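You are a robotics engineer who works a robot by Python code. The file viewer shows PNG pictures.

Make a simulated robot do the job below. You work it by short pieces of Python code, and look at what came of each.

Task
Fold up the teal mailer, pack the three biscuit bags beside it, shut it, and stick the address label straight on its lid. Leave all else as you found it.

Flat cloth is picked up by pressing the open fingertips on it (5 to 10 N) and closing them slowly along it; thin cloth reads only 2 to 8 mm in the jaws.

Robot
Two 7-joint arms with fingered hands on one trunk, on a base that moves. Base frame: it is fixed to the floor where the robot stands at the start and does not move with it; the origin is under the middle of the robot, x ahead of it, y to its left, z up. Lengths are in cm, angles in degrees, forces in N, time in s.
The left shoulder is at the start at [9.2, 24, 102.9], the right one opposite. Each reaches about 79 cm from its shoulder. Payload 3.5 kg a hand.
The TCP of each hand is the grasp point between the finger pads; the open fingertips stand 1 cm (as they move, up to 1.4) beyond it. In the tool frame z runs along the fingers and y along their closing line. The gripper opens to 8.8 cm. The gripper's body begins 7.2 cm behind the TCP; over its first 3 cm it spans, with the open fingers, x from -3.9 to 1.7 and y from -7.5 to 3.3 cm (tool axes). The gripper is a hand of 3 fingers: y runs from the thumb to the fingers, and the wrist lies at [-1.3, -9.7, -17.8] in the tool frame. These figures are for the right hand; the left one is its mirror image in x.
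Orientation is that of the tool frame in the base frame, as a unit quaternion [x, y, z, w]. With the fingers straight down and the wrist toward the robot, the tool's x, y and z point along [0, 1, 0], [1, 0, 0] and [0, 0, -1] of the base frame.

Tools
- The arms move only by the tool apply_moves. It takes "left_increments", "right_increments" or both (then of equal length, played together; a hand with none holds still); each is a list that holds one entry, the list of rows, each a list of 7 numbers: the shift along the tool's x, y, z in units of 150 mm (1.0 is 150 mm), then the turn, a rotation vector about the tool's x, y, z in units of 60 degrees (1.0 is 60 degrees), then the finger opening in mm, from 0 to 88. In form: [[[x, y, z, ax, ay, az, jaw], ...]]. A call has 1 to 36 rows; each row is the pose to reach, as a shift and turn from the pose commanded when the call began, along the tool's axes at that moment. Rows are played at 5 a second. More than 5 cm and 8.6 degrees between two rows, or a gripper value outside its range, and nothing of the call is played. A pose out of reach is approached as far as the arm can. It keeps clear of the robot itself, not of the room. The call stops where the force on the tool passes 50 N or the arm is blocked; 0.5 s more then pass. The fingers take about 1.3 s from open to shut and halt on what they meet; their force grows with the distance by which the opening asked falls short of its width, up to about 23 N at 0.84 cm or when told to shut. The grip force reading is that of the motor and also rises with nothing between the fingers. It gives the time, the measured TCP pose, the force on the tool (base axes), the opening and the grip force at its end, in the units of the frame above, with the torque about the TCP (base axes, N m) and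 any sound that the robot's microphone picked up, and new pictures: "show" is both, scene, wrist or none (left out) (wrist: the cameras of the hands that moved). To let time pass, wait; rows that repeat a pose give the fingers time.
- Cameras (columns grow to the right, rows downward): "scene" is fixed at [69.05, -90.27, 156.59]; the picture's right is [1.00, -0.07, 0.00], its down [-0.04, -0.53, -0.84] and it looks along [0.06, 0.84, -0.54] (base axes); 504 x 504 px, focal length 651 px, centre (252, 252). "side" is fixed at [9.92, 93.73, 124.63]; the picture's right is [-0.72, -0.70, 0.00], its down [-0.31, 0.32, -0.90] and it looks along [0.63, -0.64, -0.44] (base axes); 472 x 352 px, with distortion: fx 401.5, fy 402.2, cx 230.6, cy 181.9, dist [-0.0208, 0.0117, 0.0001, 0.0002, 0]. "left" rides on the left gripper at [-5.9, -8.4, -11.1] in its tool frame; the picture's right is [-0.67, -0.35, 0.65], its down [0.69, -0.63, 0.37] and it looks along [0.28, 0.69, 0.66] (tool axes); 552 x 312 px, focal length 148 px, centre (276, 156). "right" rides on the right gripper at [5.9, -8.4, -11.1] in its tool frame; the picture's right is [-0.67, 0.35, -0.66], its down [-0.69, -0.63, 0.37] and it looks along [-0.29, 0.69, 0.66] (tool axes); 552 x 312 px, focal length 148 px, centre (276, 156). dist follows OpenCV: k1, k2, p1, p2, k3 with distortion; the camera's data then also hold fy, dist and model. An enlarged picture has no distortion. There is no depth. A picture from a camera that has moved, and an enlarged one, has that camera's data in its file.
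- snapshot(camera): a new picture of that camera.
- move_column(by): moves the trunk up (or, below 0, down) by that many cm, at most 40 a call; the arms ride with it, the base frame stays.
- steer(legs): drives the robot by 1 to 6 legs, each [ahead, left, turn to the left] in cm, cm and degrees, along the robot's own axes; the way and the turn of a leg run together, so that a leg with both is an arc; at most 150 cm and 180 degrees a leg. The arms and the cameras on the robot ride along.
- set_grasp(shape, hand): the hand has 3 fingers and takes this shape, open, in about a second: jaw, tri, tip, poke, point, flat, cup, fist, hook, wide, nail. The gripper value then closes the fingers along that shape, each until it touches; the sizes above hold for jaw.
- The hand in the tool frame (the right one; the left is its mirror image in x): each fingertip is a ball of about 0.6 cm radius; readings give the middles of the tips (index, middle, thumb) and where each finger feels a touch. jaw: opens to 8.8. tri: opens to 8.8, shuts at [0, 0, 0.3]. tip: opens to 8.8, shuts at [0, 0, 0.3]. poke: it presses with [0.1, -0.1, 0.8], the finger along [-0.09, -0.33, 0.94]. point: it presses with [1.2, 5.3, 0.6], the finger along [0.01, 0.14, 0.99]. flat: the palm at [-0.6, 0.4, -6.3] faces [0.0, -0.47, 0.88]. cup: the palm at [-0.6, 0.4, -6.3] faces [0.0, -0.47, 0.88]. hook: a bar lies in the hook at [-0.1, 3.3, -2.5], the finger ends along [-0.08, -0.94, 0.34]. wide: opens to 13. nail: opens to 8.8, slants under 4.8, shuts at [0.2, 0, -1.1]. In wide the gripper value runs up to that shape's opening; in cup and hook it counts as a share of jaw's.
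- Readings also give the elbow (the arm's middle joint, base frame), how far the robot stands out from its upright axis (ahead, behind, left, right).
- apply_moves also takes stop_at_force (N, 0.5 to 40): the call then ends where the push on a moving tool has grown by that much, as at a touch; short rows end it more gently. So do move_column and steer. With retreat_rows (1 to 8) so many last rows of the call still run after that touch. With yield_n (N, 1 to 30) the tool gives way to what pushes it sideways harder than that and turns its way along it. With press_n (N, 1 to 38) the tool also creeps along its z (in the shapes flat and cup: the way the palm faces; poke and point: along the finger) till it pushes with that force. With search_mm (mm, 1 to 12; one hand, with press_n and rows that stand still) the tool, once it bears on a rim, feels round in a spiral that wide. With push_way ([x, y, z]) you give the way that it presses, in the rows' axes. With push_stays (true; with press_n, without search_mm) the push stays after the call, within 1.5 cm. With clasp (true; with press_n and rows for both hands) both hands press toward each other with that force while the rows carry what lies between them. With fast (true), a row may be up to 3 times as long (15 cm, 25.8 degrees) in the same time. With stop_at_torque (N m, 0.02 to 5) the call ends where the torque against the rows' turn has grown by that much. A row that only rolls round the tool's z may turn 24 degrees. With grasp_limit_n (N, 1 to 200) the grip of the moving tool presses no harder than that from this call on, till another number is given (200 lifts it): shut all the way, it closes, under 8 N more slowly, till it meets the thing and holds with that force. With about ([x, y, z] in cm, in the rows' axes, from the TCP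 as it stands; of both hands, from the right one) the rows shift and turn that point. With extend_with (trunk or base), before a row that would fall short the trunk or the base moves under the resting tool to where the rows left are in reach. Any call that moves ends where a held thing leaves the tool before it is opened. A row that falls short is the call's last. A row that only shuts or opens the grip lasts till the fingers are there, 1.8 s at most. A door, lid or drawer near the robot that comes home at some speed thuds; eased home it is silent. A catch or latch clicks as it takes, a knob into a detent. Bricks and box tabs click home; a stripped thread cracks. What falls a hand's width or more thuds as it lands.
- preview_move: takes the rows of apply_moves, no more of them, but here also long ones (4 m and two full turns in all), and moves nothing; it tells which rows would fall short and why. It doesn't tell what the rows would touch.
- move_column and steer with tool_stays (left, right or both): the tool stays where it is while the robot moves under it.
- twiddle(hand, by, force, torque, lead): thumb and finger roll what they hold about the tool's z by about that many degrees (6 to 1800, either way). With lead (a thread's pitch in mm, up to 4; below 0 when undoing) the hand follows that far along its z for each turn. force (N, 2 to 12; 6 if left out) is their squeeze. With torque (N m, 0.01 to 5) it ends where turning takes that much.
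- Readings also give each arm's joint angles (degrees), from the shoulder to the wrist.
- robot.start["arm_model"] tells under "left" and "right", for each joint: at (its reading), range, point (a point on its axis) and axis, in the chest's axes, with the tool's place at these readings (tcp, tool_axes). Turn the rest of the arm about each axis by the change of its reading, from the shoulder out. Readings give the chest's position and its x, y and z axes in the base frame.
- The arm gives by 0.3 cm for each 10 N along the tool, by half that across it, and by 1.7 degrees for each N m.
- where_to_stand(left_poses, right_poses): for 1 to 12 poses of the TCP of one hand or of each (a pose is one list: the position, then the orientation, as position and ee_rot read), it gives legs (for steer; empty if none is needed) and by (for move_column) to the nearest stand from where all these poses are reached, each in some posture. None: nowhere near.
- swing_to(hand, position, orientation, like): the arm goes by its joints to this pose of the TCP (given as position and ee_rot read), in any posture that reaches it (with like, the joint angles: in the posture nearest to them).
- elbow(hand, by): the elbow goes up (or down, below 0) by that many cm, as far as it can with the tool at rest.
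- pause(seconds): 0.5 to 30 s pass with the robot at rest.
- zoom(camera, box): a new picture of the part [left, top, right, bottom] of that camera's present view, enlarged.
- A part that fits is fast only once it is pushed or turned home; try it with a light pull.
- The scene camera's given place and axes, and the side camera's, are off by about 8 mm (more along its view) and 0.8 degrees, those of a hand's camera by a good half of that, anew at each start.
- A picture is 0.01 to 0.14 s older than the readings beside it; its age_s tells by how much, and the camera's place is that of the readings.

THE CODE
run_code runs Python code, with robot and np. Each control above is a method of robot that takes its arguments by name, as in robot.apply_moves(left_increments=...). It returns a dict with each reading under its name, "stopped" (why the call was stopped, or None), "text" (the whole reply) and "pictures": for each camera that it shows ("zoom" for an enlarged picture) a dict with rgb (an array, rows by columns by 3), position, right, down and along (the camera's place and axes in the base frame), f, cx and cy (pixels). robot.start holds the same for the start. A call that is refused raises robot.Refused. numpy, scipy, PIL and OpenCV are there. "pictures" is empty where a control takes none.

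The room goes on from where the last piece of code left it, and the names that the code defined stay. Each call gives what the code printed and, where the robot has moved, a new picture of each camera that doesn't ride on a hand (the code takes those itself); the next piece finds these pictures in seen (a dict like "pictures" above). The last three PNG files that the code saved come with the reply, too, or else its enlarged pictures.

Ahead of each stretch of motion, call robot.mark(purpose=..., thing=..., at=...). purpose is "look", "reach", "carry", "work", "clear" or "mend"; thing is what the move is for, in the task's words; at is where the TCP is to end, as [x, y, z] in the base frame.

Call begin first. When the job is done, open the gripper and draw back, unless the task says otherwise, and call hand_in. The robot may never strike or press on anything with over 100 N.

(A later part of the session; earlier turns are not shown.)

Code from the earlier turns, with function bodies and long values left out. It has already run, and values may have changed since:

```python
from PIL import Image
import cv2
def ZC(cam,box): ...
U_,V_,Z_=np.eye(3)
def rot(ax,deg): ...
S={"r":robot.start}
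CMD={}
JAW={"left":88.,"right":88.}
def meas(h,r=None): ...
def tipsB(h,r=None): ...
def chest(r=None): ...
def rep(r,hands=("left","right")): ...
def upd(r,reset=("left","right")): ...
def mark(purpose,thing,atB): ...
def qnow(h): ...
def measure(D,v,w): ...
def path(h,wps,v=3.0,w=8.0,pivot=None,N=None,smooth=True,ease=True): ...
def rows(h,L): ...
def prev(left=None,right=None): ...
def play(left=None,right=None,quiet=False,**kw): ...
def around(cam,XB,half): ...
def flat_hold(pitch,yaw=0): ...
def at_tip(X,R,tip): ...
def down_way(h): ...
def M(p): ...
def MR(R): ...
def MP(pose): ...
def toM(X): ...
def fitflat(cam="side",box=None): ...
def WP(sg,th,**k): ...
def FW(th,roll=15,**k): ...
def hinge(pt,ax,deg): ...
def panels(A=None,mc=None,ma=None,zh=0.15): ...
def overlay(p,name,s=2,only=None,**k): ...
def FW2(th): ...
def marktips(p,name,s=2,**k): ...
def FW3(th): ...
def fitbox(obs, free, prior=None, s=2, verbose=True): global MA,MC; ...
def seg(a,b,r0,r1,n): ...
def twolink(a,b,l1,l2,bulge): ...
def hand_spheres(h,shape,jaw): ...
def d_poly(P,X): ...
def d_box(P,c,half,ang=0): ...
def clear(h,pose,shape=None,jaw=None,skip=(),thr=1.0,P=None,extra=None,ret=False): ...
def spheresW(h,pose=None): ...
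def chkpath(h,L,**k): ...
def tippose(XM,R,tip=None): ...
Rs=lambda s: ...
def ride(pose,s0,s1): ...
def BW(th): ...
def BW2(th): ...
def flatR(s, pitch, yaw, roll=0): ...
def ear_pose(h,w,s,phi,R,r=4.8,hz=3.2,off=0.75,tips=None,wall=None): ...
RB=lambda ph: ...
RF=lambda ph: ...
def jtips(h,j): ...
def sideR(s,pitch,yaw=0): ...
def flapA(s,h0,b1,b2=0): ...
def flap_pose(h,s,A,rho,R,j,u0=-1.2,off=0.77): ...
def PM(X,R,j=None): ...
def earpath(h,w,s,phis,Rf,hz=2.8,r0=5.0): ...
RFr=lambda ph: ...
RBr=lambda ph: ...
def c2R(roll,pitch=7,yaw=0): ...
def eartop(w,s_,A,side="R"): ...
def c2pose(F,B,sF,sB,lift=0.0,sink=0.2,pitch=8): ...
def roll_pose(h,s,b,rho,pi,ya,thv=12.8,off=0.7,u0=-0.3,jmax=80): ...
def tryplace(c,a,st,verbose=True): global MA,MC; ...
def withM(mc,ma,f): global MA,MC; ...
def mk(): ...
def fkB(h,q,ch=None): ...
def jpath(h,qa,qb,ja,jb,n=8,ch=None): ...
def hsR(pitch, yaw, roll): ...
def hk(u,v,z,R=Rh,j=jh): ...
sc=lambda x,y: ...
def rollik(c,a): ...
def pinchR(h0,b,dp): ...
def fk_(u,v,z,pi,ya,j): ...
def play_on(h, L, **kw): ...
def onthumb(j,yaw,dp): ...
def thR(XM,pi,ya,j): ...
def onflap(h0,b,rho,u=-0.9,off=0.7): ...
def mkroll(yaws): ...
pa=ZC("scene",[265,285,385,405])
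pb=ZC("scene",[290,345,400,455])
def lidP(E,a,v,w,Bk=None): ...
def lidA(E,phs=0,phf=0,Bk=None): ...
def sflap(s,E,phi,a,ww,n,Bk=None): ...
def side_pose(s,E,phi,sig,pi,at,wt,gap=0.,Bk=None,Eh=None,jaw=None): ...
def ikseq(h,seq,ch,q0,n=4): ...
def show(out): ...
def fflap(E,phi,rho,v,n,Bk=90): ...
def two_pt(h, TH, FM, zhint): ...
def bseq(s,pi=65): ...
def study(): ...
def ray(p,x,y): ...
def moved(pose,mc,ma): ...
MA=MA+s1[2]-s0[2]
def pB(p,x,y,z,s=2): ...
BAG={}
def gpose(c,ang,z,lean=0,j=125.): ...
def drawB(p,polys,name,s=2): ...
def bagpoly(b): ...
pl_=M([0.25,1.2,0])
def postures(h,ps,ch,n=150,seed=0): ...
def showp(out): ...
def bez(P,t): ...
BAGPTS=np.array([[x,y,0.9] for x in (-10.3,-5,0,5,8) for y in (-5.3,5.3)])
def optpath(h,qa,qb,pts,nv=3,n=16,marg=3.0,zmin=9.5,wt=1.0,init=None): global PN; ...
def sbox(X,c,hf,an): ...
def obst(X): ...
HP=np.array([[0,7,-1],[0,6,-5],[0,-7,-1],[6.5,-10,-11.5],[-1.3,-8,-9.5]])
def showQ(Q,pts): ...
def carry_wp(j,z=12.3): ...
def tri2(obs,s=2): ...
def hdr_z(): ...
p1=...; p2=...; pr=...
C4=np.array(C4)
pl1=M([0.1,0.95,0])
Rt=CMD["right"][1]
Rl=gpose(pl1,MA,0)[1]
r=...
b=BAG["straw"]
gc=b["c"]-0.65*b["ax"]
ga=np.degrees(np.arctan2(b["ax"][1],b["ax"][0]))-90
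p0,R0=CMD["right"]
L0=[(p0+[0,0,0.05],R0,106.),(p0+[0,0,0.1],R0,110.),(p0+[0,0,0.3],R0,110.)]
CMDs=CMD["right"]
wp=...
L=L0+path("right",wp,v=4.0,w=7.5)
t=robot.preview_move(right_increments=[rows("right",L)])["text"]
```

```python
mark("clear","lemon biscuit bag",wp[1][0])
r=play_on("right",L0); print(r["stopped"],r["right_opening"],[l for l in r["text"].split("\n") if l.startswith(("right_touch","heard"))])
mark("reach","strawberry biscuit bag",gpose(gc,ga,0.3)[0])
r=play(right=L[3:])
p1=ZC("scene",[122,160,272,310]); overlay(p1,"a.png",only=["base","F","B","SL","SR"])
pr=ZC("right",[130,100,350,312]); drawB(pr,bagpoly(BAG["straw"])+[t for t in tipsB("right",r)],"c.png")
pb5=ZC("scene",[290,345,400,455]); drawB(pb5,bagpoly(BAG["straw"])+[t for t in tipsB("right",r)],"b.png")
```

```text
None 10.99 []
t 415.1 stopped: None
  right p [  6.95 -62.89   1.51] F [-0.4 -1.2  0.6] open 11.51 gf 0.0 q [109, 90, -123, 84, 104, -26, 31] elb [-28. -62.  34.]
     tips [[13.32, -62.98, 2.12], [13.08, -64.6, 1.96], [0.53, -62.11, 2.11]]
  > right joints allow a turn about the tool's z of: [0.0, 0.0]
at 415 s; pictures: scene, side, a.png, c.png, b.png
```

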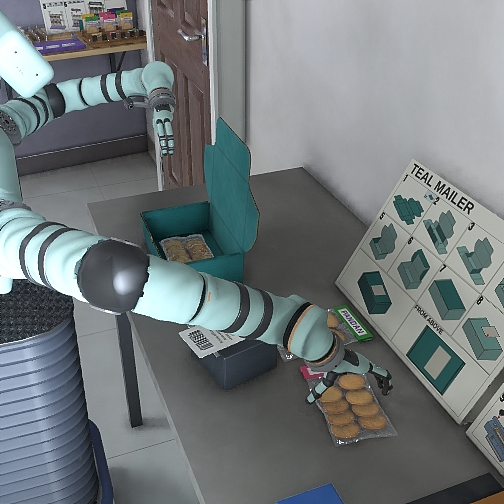

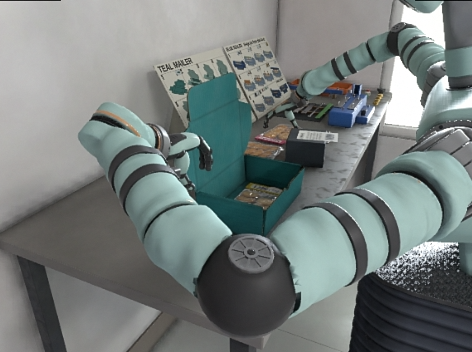

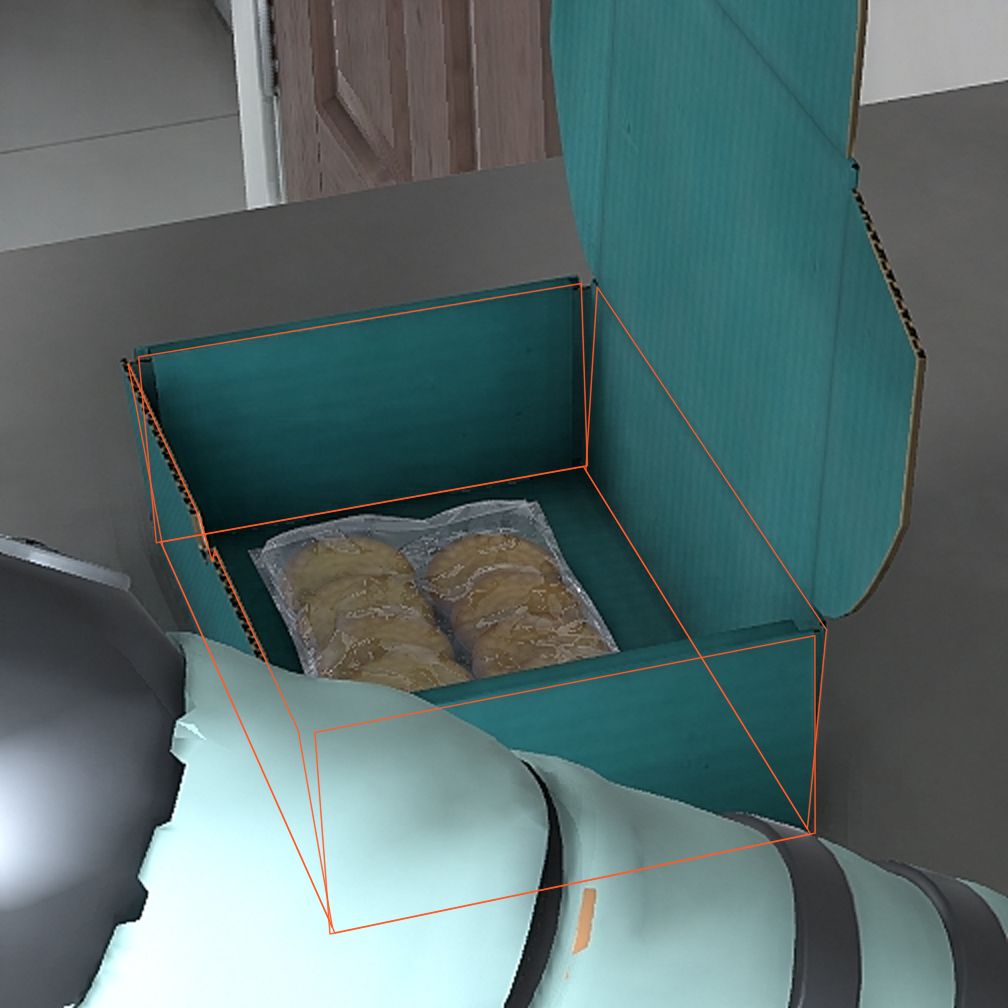

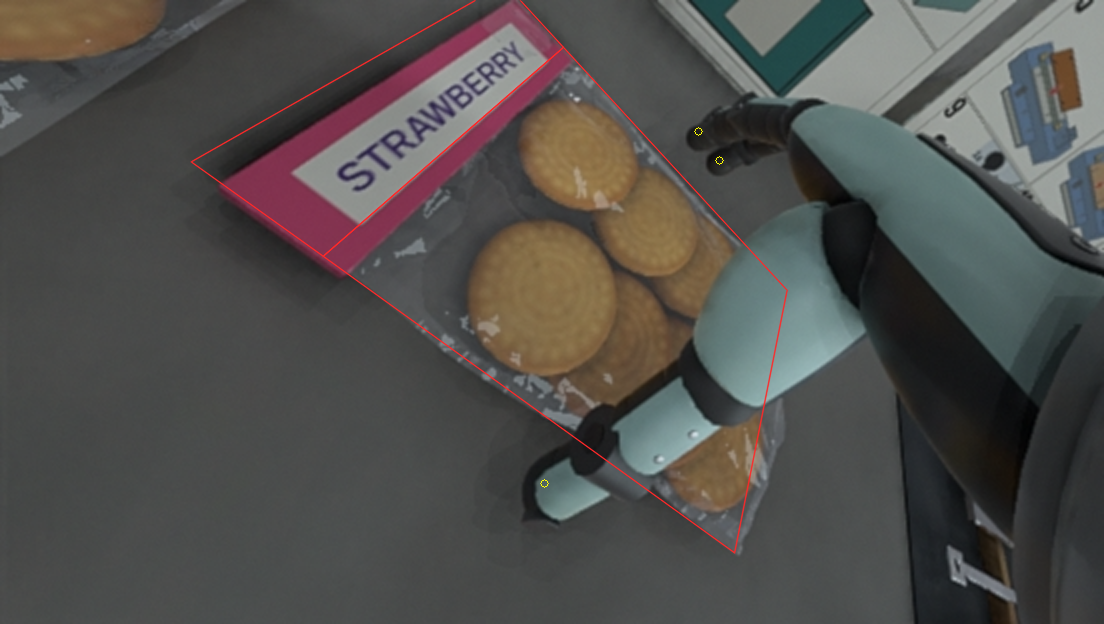

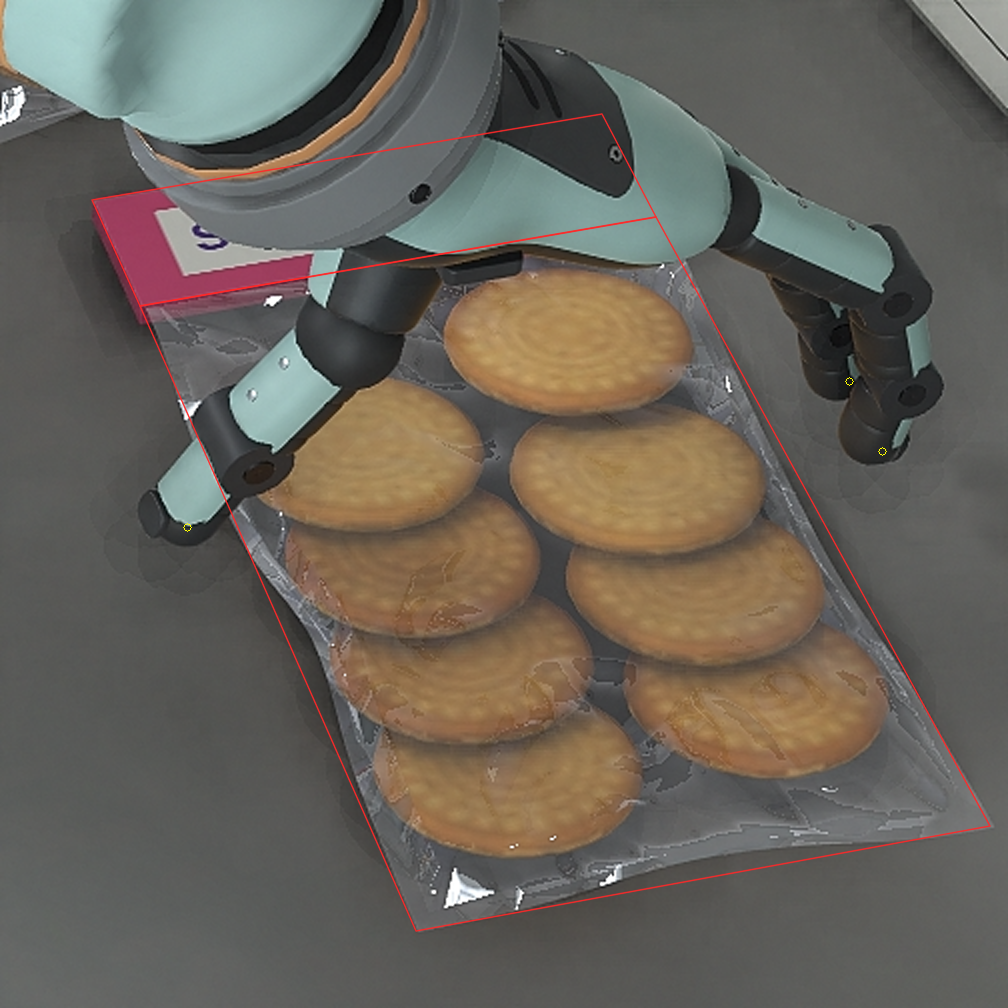

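```python
upd(S["r"],("right",))
def gp2(c,ang,z,j,tl=1.1):
    p,R,j=gpose(c,ang,z,j=j); return (p,rot(R.apply([1,0,0]),-tl)*R,j)
print((gp2(gc,ga,0,100)[1].apply([0,-5.6,0])).round(2))
gc=gc+np.array([-0.1,-0.4,0])
L=path("right",[gp2(gc,ga,-0.5,115.)],N=6,ease=False)
r=play(right=L,stop_at_force=2.5)
```

```text
[-5.56  0.64 -0.11]
t 417.0 stopped: stopped in row 6 (right hand): the force on the tool changed by as much as was asked; the commanded pose now lies on the row's line, as far along as the tool got
  right p [  7.05 -62.99  -0.13] F [ 0.8 -0.  -0.2] open 11.75 gf 0.0 q [107, 90, -124, 84, 98, -22, 34] elb [-28. -62.  33.]
     tips [[13.4, -63.07, 0.58], [13.25, -64.64, 0.4], [0.68, -62.28, 0.52]]
  > right_touch: [-, [-0.65, 6.68, 0.06], -]
  > right joints allow a turn about the tool's z of: [0.0, 0.0]
  > stopped in row 6 (right hand): the force on the tool changed by as much as was asked; the commanded pose now lies on the row's line, as far along as the tool got
at 417 s; pictures: scene, side
```

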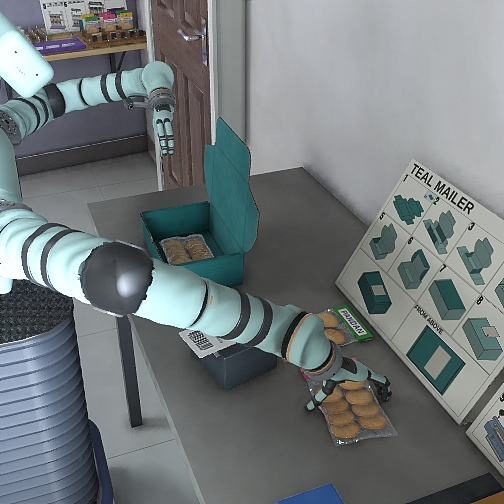

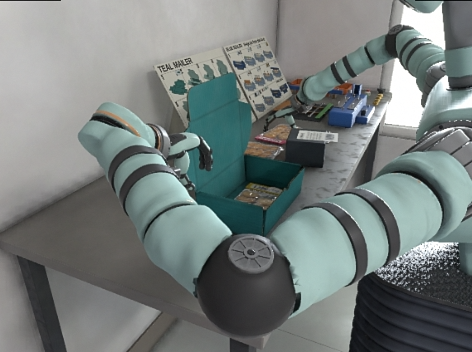

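```python
z0=CMD["right"][0][2]
L=[gp2(gc,ga,z0+dz,j,1.9) for dz,j in ((0.05,111.),(0.12,105.),(0.2,99.),(0.22,92.),(0.22,85.),(0.22,85.),(0.22,85.),(0.22,85.))]
r=play_on("right",L,grasp_limit_n=7); rep(r,("right",))
def tt(r): print([l for l in r["text"].split("\n") if l.startswith(("right_touch","right_fingertips"))])
tt(r)
mark("carry","strawberry biscuit bag",gpose(pl_,MA,2)[0])
L=path("right",[gp2(gc,ga,z0+1.9,85.,1.5)],N=3)
r=play_on("right",L,grasp_limit_n=5); rep(r,("right",)); tt(r)
pb5=ZC("scene",[290,345,400,455]); drawB(pb5,bagpoly(BAG["straw"]),"b.png")
```

```text
t 419.5 stopped: None
  right p [  6.7  -63.15   0.42] F [-0.9 -0.1  3.9] open 10.19 gf 7.0 q [107, 91, -124, 85, 96, -21, 35] elb [-28. -62.  33.]
     tips [[12.2, -63.31, 0.76], [12.25, -64.65, 0.59], [0.91, -62.52, 0.54]]
  > left_mean force: [0.23, 0.31, 0.2]
  > right_mean force: [-0.74, -0.24, 4.67]
  > right_touch: [[0.55, 5.13, -0.13], [-0.93, 5.1, 0.02], [-0.01, -5.45, -0.17]]
  > right joints allow a turn about the tool's z of: [0.0, 0.0]
['right_fingertips: [[0.46, 5.49, -0.16], [-0.86, 5.69, 0.02], [-0.03, -5.81, -0.31]]', 'right_touch: [[0.55, 5.13, -0.13], [-0.93, 5.1, 0.02], [-0.01, -5.45, -0.17]]']
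t 420.6 stopped: None
  right p [  6.92 -63.16   1.95] F [-0.6 -0.2  0.4] open 10.06 gf 5.0 q [109, 92, -122, 86, 99, -24, 33] elb [-29. -63.  34.]
     tips [[12.42, -63.33, 2.28], [12.48, -64.66, 2.1], [1.15, -62.48, 1.93]]
  > right_touch: [[0.55, 5.11, 0.03], [-0.9, 5.09, -0.03], [-0.02, -5.2, -0.46]]
  > right joints allow a turn about the tool's z of: [0.0, 0.0]
['right_fingertips: [[0.46, 5.49, -0.16], [-0.86, 5.69, 0.02], [0.02, -5.81, -0.15]]', 'right_touch: [[0.55, 5.11, 0.03], [-0.9, 5.09, -0.03], [-0.02, -5.2, -0.46]]']
at 421 s; pictures: scene, side, b.png
```

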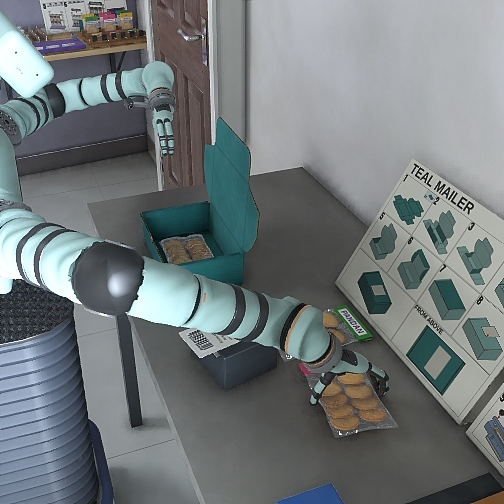

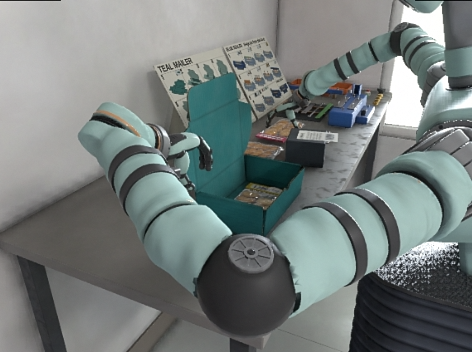

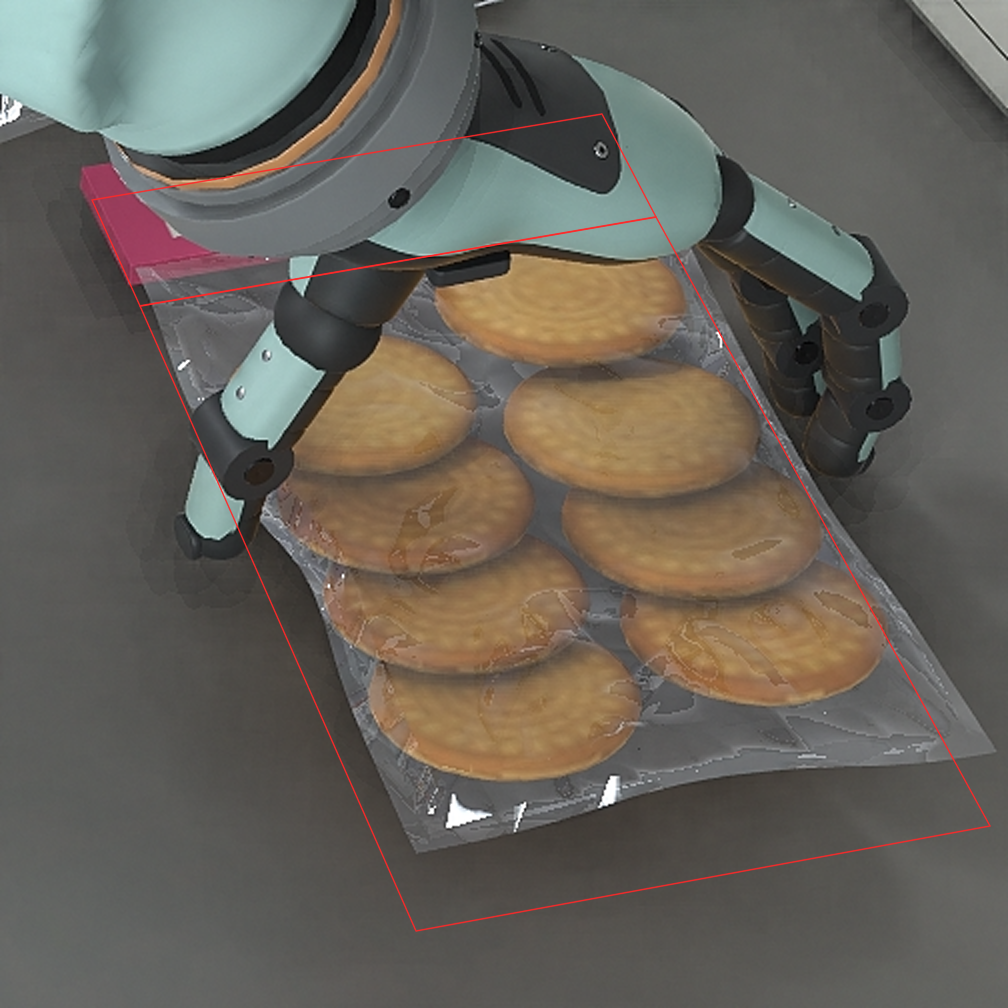

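```python
r=robot.pause(seconds=1.2); S["r"]=r; tt(r); print(r["right_opening"],r["right_gripper_force"],[l for l in r["text"].split("\n") if "mean" in l or "torque" in l])
pb6=ZC("scene",[290,345,400,455]); 
Image.fromarray(np.hstack([cv2.resize(pb5["rgb"],None,fx=1.5,fy=1.5,interpolation=cv2.INTER_CUBIC),cv2.resize(pb6["rgb"],None,fx=1.5,fy=1.5,interpolation=cv2.INTER_CUBIC)])).save("a.png")
def shift(a,b,box):
    x0,y0,x1,y1=box; A=cv2.cvtColor(a["rgb"],cv2.COLOR_RGB2GRAY).astype(np.float32)[y0:y1,x0:x1]; B_=cv2.cvtColor(b["rgb"],cv2.COLOR_RGB2GRAY).astype(np.float32)[y0:y1,x0:x1]
    return np.round(cv2.phaseCorrelate(A,B_,cv2.createHanningWindow(A.shape[::-1],cv2.CV_32F))[0],2)
print("header",shift(pb5,pb6,(25,70,75,150)),"mid",shift(pb5,pb6,(250,170,390,260)),"end",shift(pb5,pb6,(180,330,330,430)))
pr=ZC("right",[130,100,350,312]); drawB(pr,[t for t in tipsB("right",r)],"c.png")
```

```text
['right_fingertips: [[0.46, 5.49, -0.16], [-0.86, 5.69, 0.02], [0.02, -5.81, -0.15]]', 'right_touch: [[0.47, 5.07, -0.05], [-0.92, 5.12, -0.02], [0.02, -5.18, -0.46]]']
10.06 5.3 ['left_mean force: [0.09, -0.07, 0.13]', 'left_ft_torque: [0.03, 0.02, 0.01]', 'right_mean force: [-0.1, -0.08, -0.53]', 'right_ft_torque: [0.0, 0.0, 0.01]']
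header [-0.15 -0.25] mid [-0.45 -0.16] end [-0.23  0.09]
at 422 s; pictures: scene, side, a.png, c.png
```

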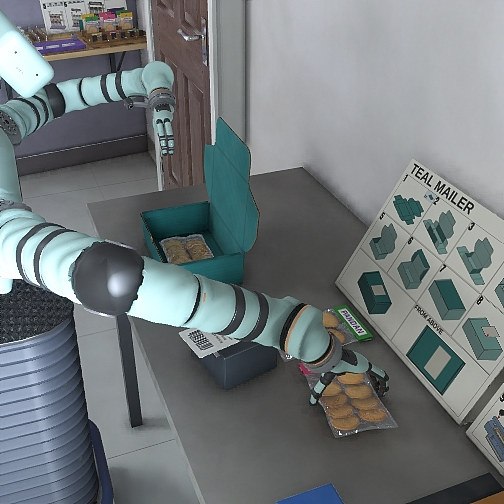

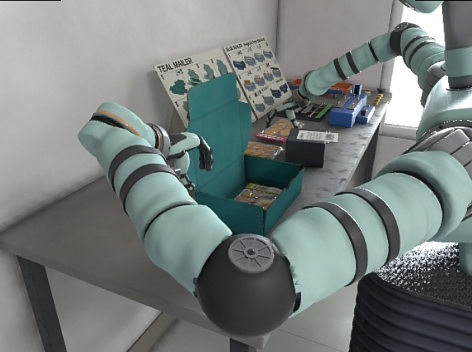

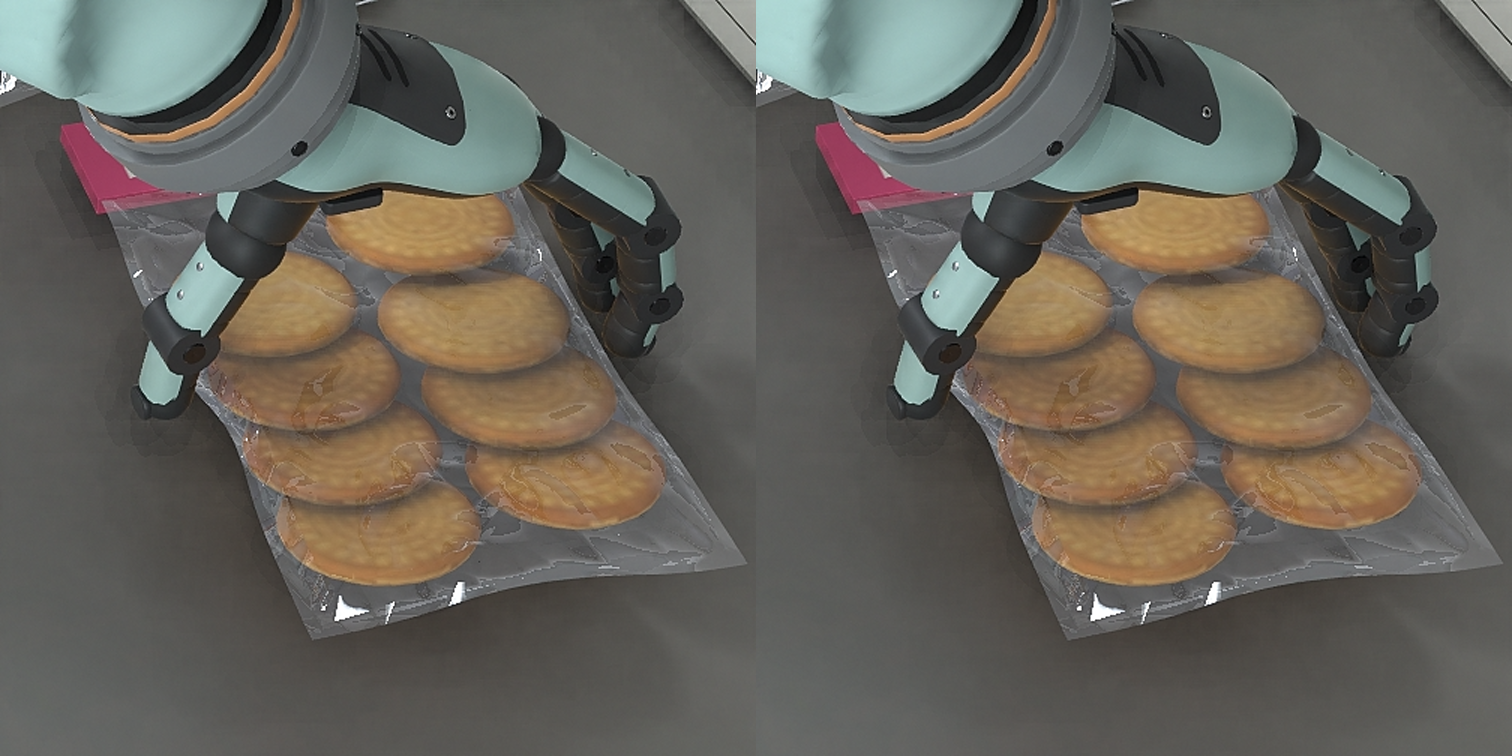

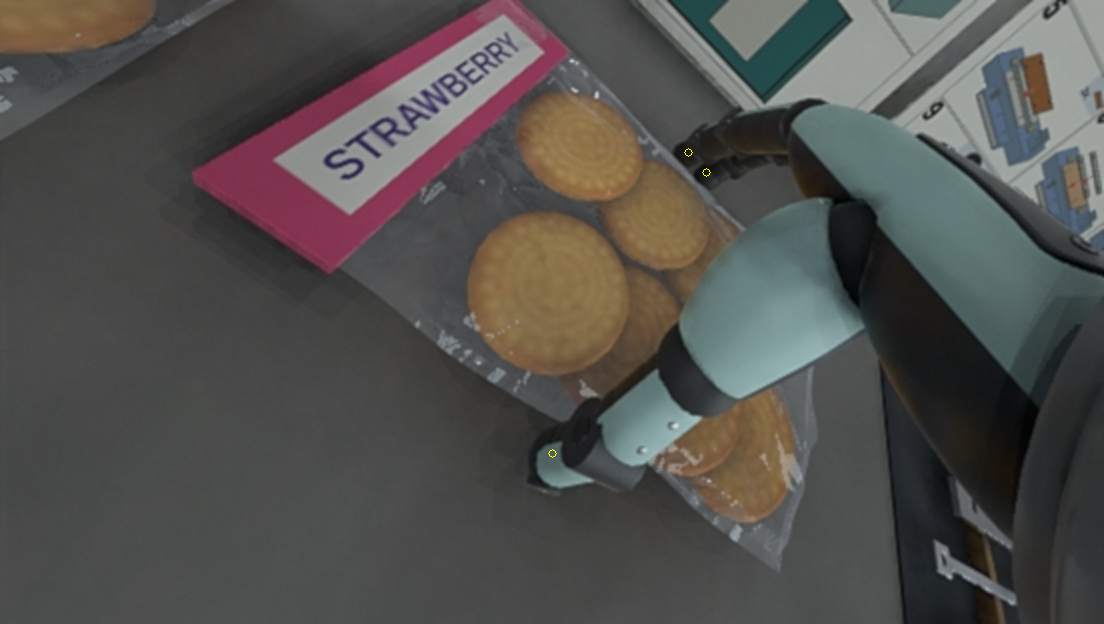

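```python
pl2=M([0.1,-0.7,0])
def tl(ps,a): return (ps[0],rot(U_,a)*ps[1],ps[2])
wp=[tl(gp2(gc+[-0.3,0.5,0],ga,7,85.,1.5),1),tl(gp2((3,-57),-5,11.8,85.,1.5),2),tl(gp2((-4.5,-45),-3,12.6,85.,1.5),2),tl(gp2((-6.3,-30),-1,12.6,85.,1.5),2),tl(gp2(pl2+[-0.7,-3,0],MA,12,85.,1.5),2),tl(gp2(pl2,MA,10.3,85.,1.5),2)]
L=path("right",wp,v=3.3,w=7); print(len(L))
BP2=BAGPTS*[-1,1,1]
print([round(float(obst(p+R.apply(np.vstack([HP,BP2]))).min()),1) for p,R,j in L])
t=robot.preview_move(right_increments=[rows("right",L)])["text"]; print(t)
if t.startswith("every"):
    r=play(right=L); tt(r)
    p1=ZC("scene",[122,160,272,310]); overlay(p1,"a.png",only=["base","F","B","SL","SR"]); p2=ZC("side",[190,125,320,230]); overlay(p2,"b.png",only=["base","F","B","SL","SR"])
```

```text
20
[3.1, 2.8, 1.8, 2.6, 3.3, 3.6, 3.7, 3.7, 3.6, 3.6, 2.8, 3.3, 3.6, 2.4, 2.3, 2.3, 2.1, 1.9, 1.5, 1.1]
every row is in reach
right fingertips at the last pose, as now bent (base frame): [[69.2, 32.6, 88.8], [69.7, 31.3, 88.6], [58.5, 28.9, 88.5]]
t 427.3 stopped: stopped in row 20 (right hand): the held thing left the tool; the commanded pose is now the measured one
  right p [ -5.   -13.37  10.36] F [-0.1 -0.1 -0.5] open 8.88 gf 5.1 q [133, 43, -104, 124, 90, -82, 141] elb [-15. -41.  42.]
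     tips [[-0.02, -12.91, 10.29], [-0.12, -14.31, 10.07], [-10.29, -13.32, 10.14]]
  > right joints allow a turn about the tool's z of: [80.0, -60.0]
  > stopped in row 20 (right hand): the held thing left the tool; the commanded pose is now the measured one
['right_fingertips: [[0.49, 4.97, 0.21], [-0.92, 4.88, 0.37], [0.01, -5.29, 0.09]]']
at 427 s; pictures: scene, side, a.png, b.png
```

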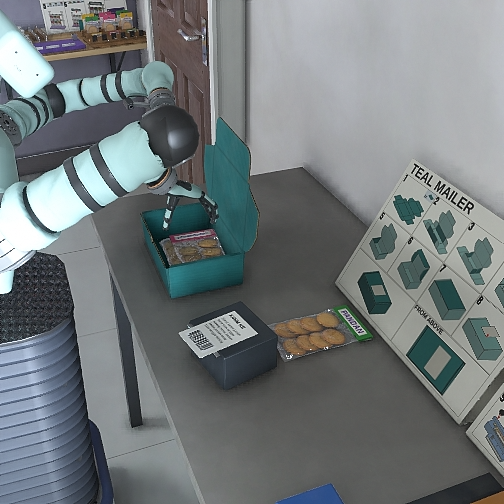

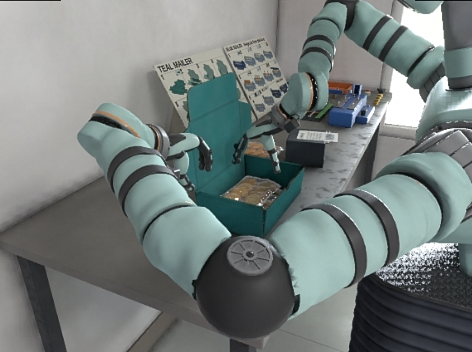

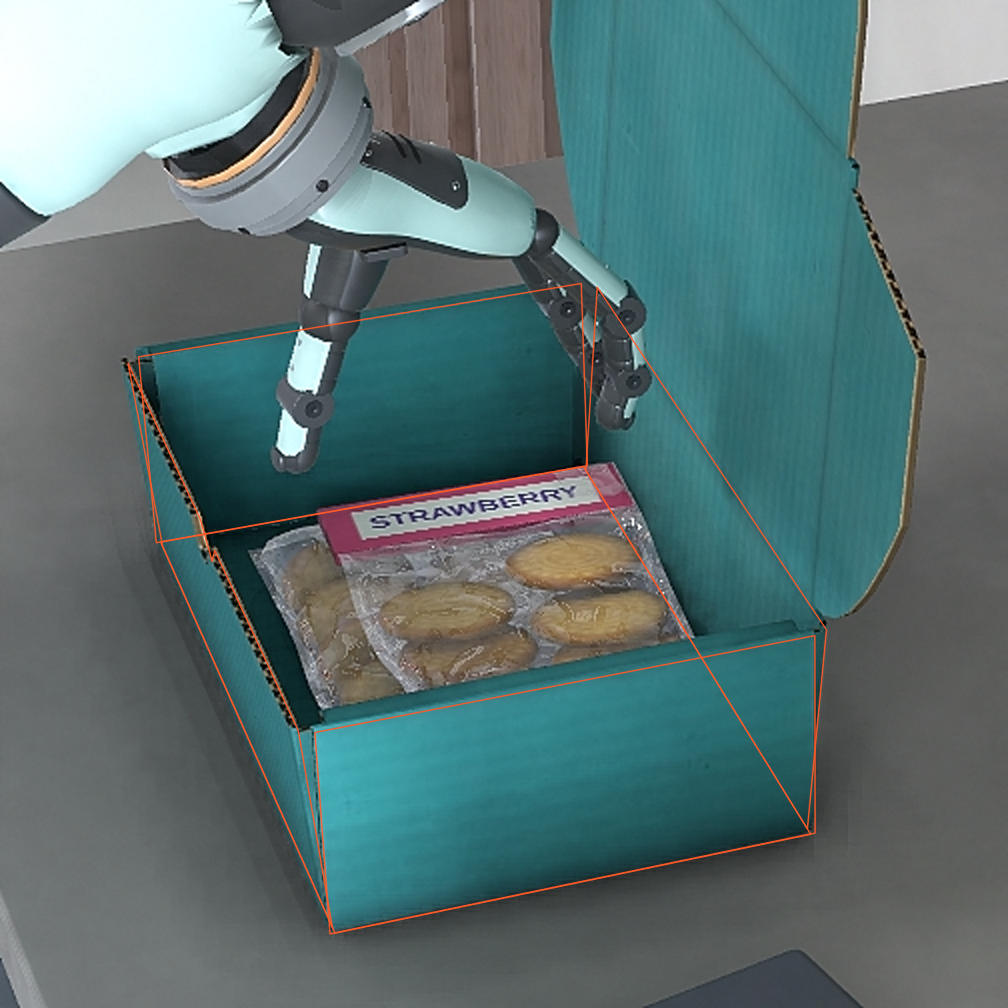

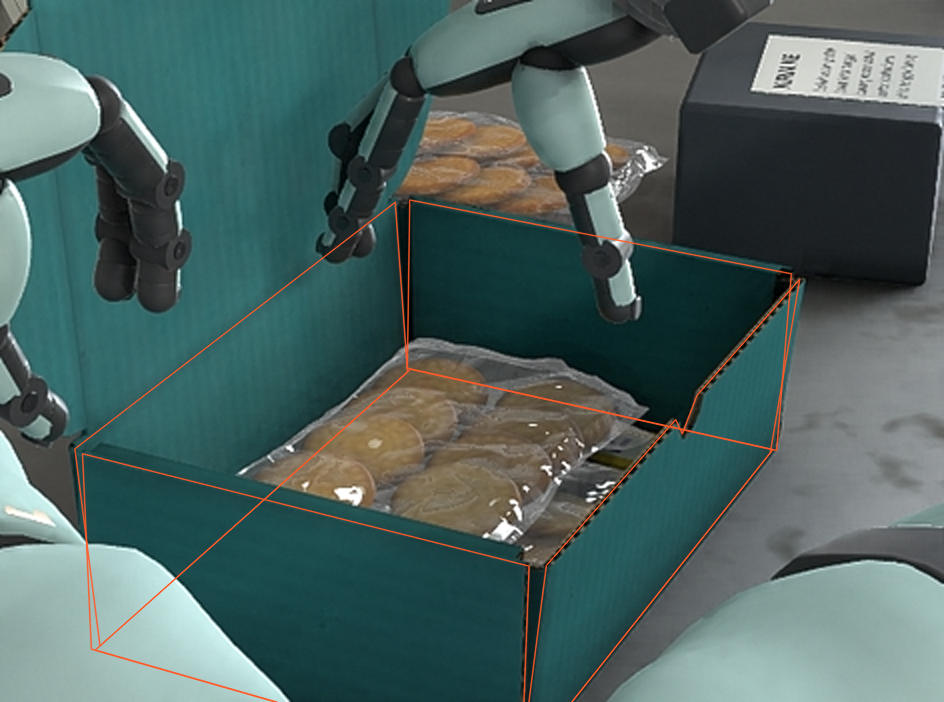

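```python
print([l for l in r["text"].split("\n") if "heard" in l])
print("hdr",toM(pB(p1,318,509,2.2)).round(2),toM(pB(p1,612,463,2.2)).round(2))
print("film",toM(pB(p2,410,340,1.9)).round(2),toM(pB(p2,648,410,1.9)).round(2))
print("lemon film",toM(pB(p1,249,551,0.82)).round(2))
pr=ZC("right",[30,60,350,312]); overlay(pr,"c.png",only=["base","F","B","SL","SR"])
pl=ZC("left",[150,40,450,312]); overlay(pl,"a.png",only=["base","F","B","SL","SR"])
```

```text
[]
hdr [-2.69  8.95  2.2 ] [7.63 8.53 2.2 ]
film [  7.22 -11.1    1.9 ] [-3.38 -9.66  1.9 ]
lemon film [-5.09  9.31  0.82]
at 427 s; pictures: c.png, a.png
```

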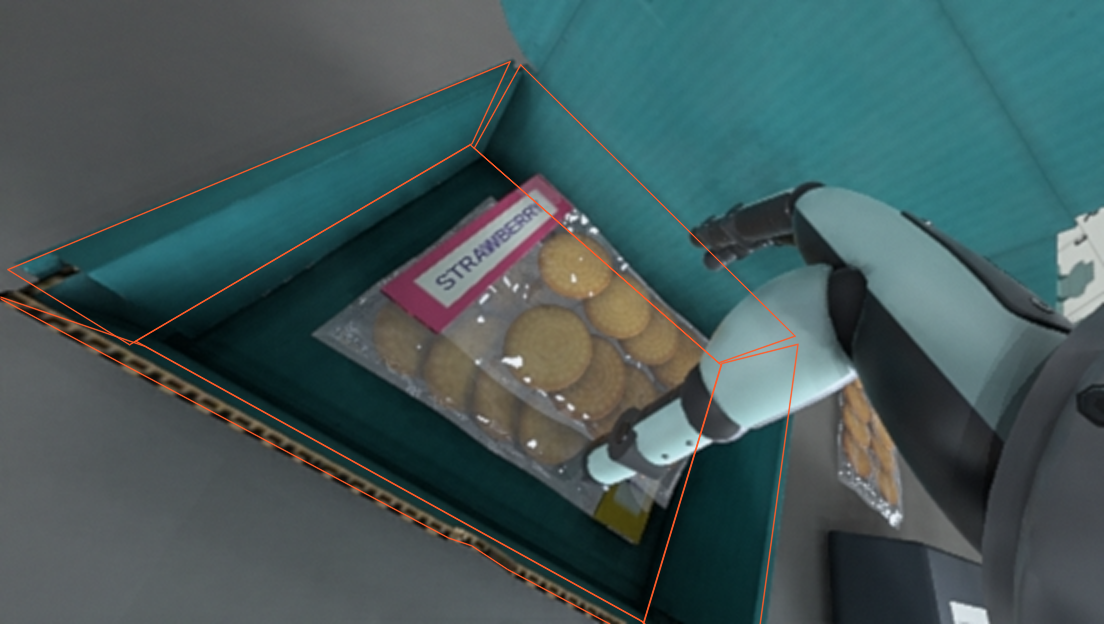

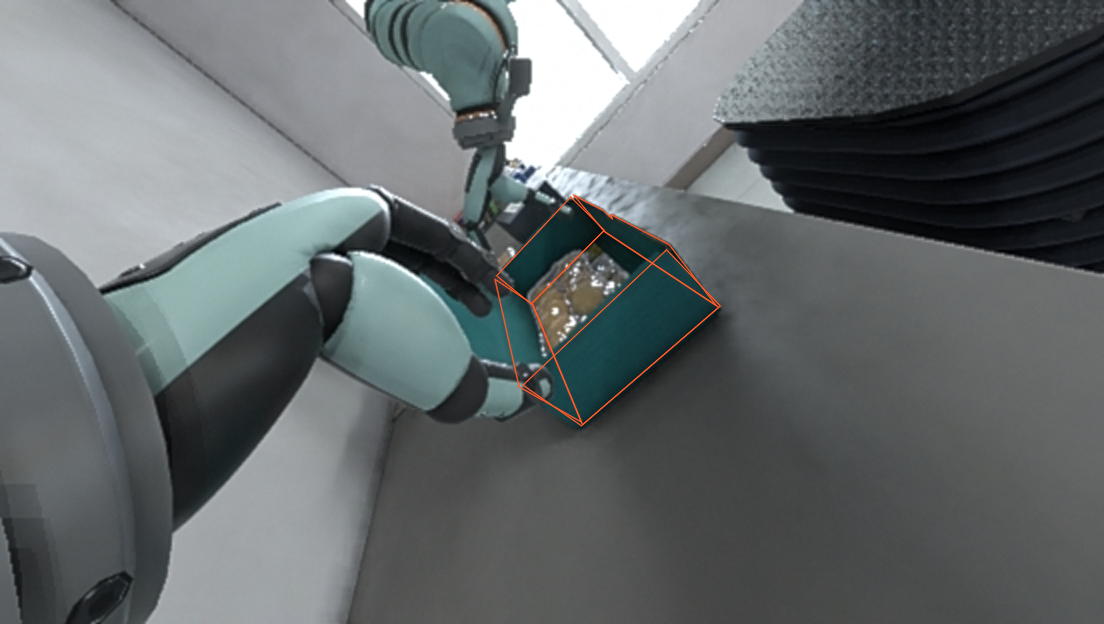

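```python
upd(S["r"],("right",)); JAW["right"]=89.
b=BAG["pandan"]; gc=b["c"]-0.6*b["ax"]+[0,-0.15,0]; ga=90.8
def gp3(c,ang,z,j,tl=0.9,rl=0.):
    p,R,j=gpose(c,ang,z,j=j); return (p,rot(R.apply([0,1,0]),rl)*rot(R.apply([1,0,0]),-tl)*R,j)
wp=[gpose((-6.3,-21),0,12,j=95.),gpose((-5,-36),6,12.3,j=105.),gpose((2.5,-45.5),35,12,j=115.),gpose((8.2,-45.8),70,9.5,j=115.),gp3(gc,ga,5.5,115.),gp3(gc,ga,1.6,115.)]
L=path("right",wp,v=4.0,w=8); print(len(L))
t=robot.preview_move(right_increments=[rows("right",L)])["text"]; print(t)
print([round(float(obst(p+R.apply(HP)).min()),1) for p,R,j in L])
show(ikseq("right",[CMD["right"]+(110.,)]+wp,chest(),qnow("right")))
```

```text
19
every row is in reach
right fingertips at the last pose, as now bent (base frame): [[85.1, 9.1, 79.5], [86.5, 9.4, 79.3], [88.6, -0.4, 79.4]]
[1.6, 2.2, 2.3, 2.1, 1.8, 3.8, 6.1, 5.5, 5.5, 5.3, 5.2, 4.8, 4.9, 5.7, 6.8, 7.8, 8.0, 7.9, 7.3]
    0 [124  44 -95 122  91 -92 140] e 0.0 elb [-14. -42.  38.]
    1 [120  60 -90 133  94 -95 133] e 0.0 elb [-16. -50.  37.]
    2 [102  93 -79 137  87 -75  91] e 0.0 elb [-29. -63.  34.]
    3 [ 89  96 -73 106 120 -54   7] e 0.0 elb [-31. -64.  33.]
    4 [ 82  75 -60  71 147 -84 -36] e 0.0 elb [-22. -60.  27.]
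    5 [  79   60  -49   51  150 -108  -49] e 0.0 elb [-18. -55.  22.]
    6 [  74   55  -40   49  142 -109  -51] e 0.0 elb [-18. -54.  19.]
at 427 s; pictures: scene, side
```

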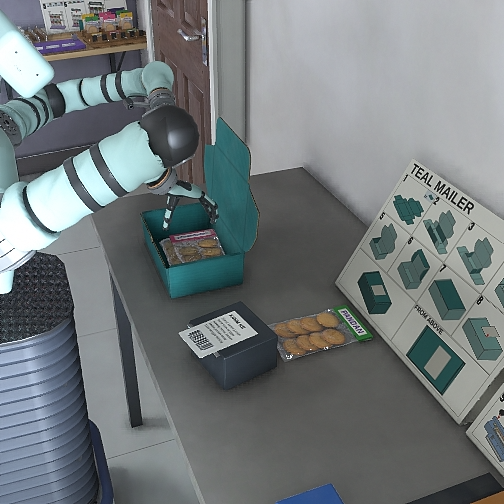

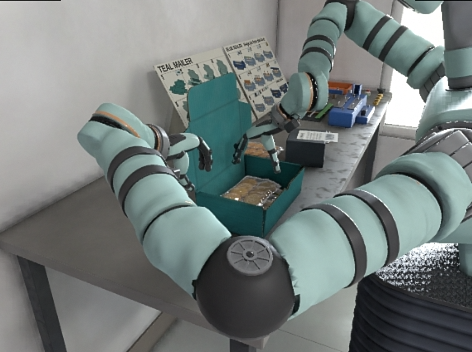

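```python
mark("reach","pandan biscuit bag",gpose(gc,ga,0.3)[0])
r=play(right=L); tt(r)
pr=ZC("right",[130,100,350,312]); drawB(pr,bagpoly(BAG["pandan"])+[t for t in tipsB("right",r)],"c.png")
pb5=ZC("scene",[265,285,385,405]); drawB(pb5,bagpoly(BAG["pandan"])+[t for t in tipsB("right",r)],"b.png")
```

```text
t 432.2 stopped: None
  right p [  9.46 -45.03   1.6 ] F [-0.2  0.3  0.6] open 11.58 gf 0.1 q [82, 62, -66, 51, 157, -96, -61] elb [-18. -56.  23.]
     tips [[8.85, -38.74, 2.34], [10.31, -38.8, 2.22], [9.51, -51.53, 2.13]]
  > right joints allow a turn about the tool's z of: [70.0, -20.0]
['right_fingertips: [[0.52, 6.31, -0.64], [-0.93, 6.23, -0.51], [0.03, -6.49, -0.64]]']
at 432 s; pictures: scene, side, c.png, b.png
```

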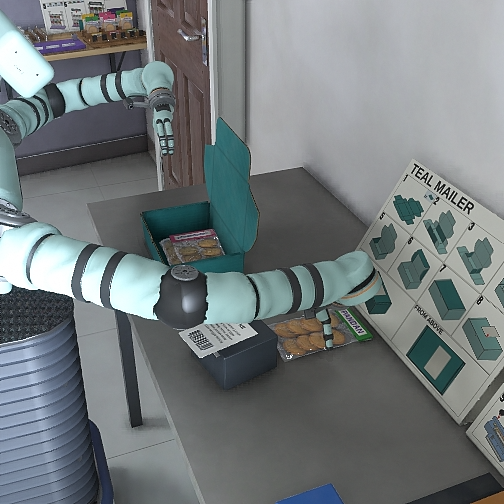

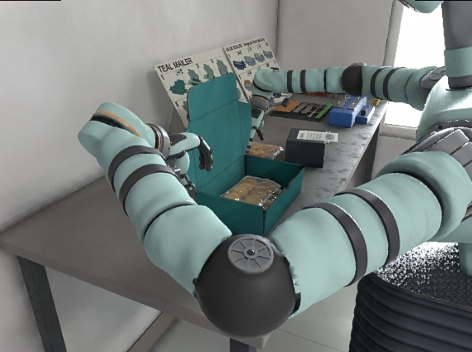

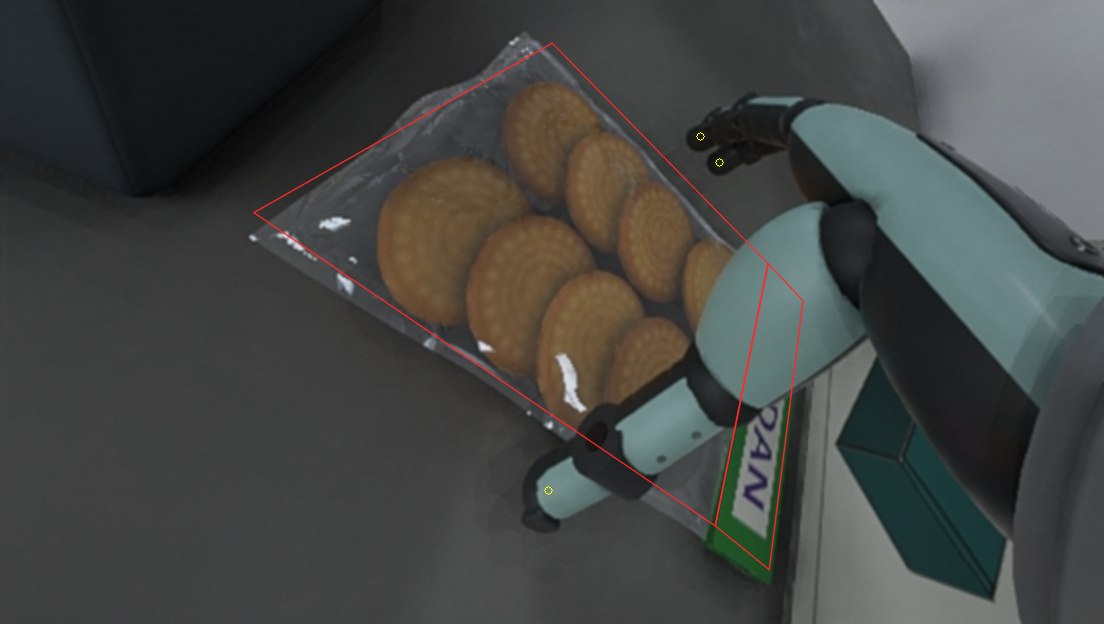

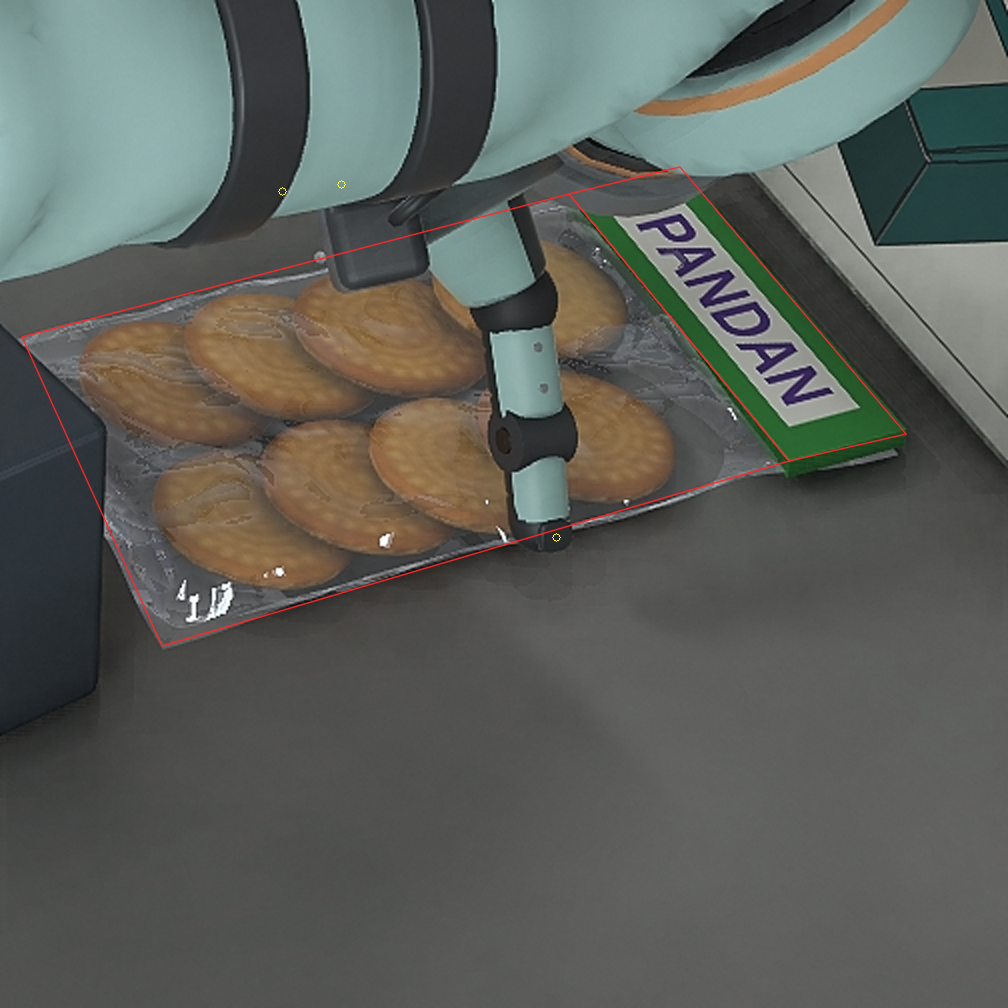

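```python
gc=np.r_[gc[0],-45.0,0]
L=path("right",[gp3(gc,ga,0.05,114.,0.8,-3)],N=3); r=play(right=L,quiet=True)
p0,R0=CMD["right"]
L=[(p0,R0,114.)]*5+[(p0,R0,j) for j in (109.,104.,99.,93.,86.,85.,85.,85.,85.,85.)]
r=play(right=L,press_n=16,push_way=down_way("right"),grasp_limit_n=11); tt(r)
pb5=ZC("scene",[265,285,385,405]); drawB(pb5,bagpoly(BAG["pandan"]),"b.png")
```

```text
t 436.3 stopped: None
  right p [  9.33 -45.14  -0.13] F [-0.7 -2.8 16. ] open 11.38 gf 10.1 q [77, 62, -59, 54, 150, -93, -63] elb [-19. -56.  21.]
     tips [[8.69, -39.18, 0.4], [10.13, -38.98, 0.53], [9.4, -51.32, 0.34]]
  > left_mean force: [0.11, 0.11, 0.1]
  > right_mean force: [0.15, -1.62, 15.05]
  > right_touch: [[0.7, 6.21, 0.0], [-0.6, 6.57, 0.18], [-0.04, -6.26, -0.16]]
  > right joints allow a turn about the tool's z of: [60.0, -30.0]
['right_fingertips: [[0.54, 5.98, -0.47], [-0.91, 6.16, -0.51], [-0.01, -6.17, -0.56]]', 'right_touch: [[0.7, 6.21, 0.0], [-0.6, 6.57, 0.18], [-0.04, -6.26, -0.16]]']
at 436 s; pictures: scene, side, b.png
```

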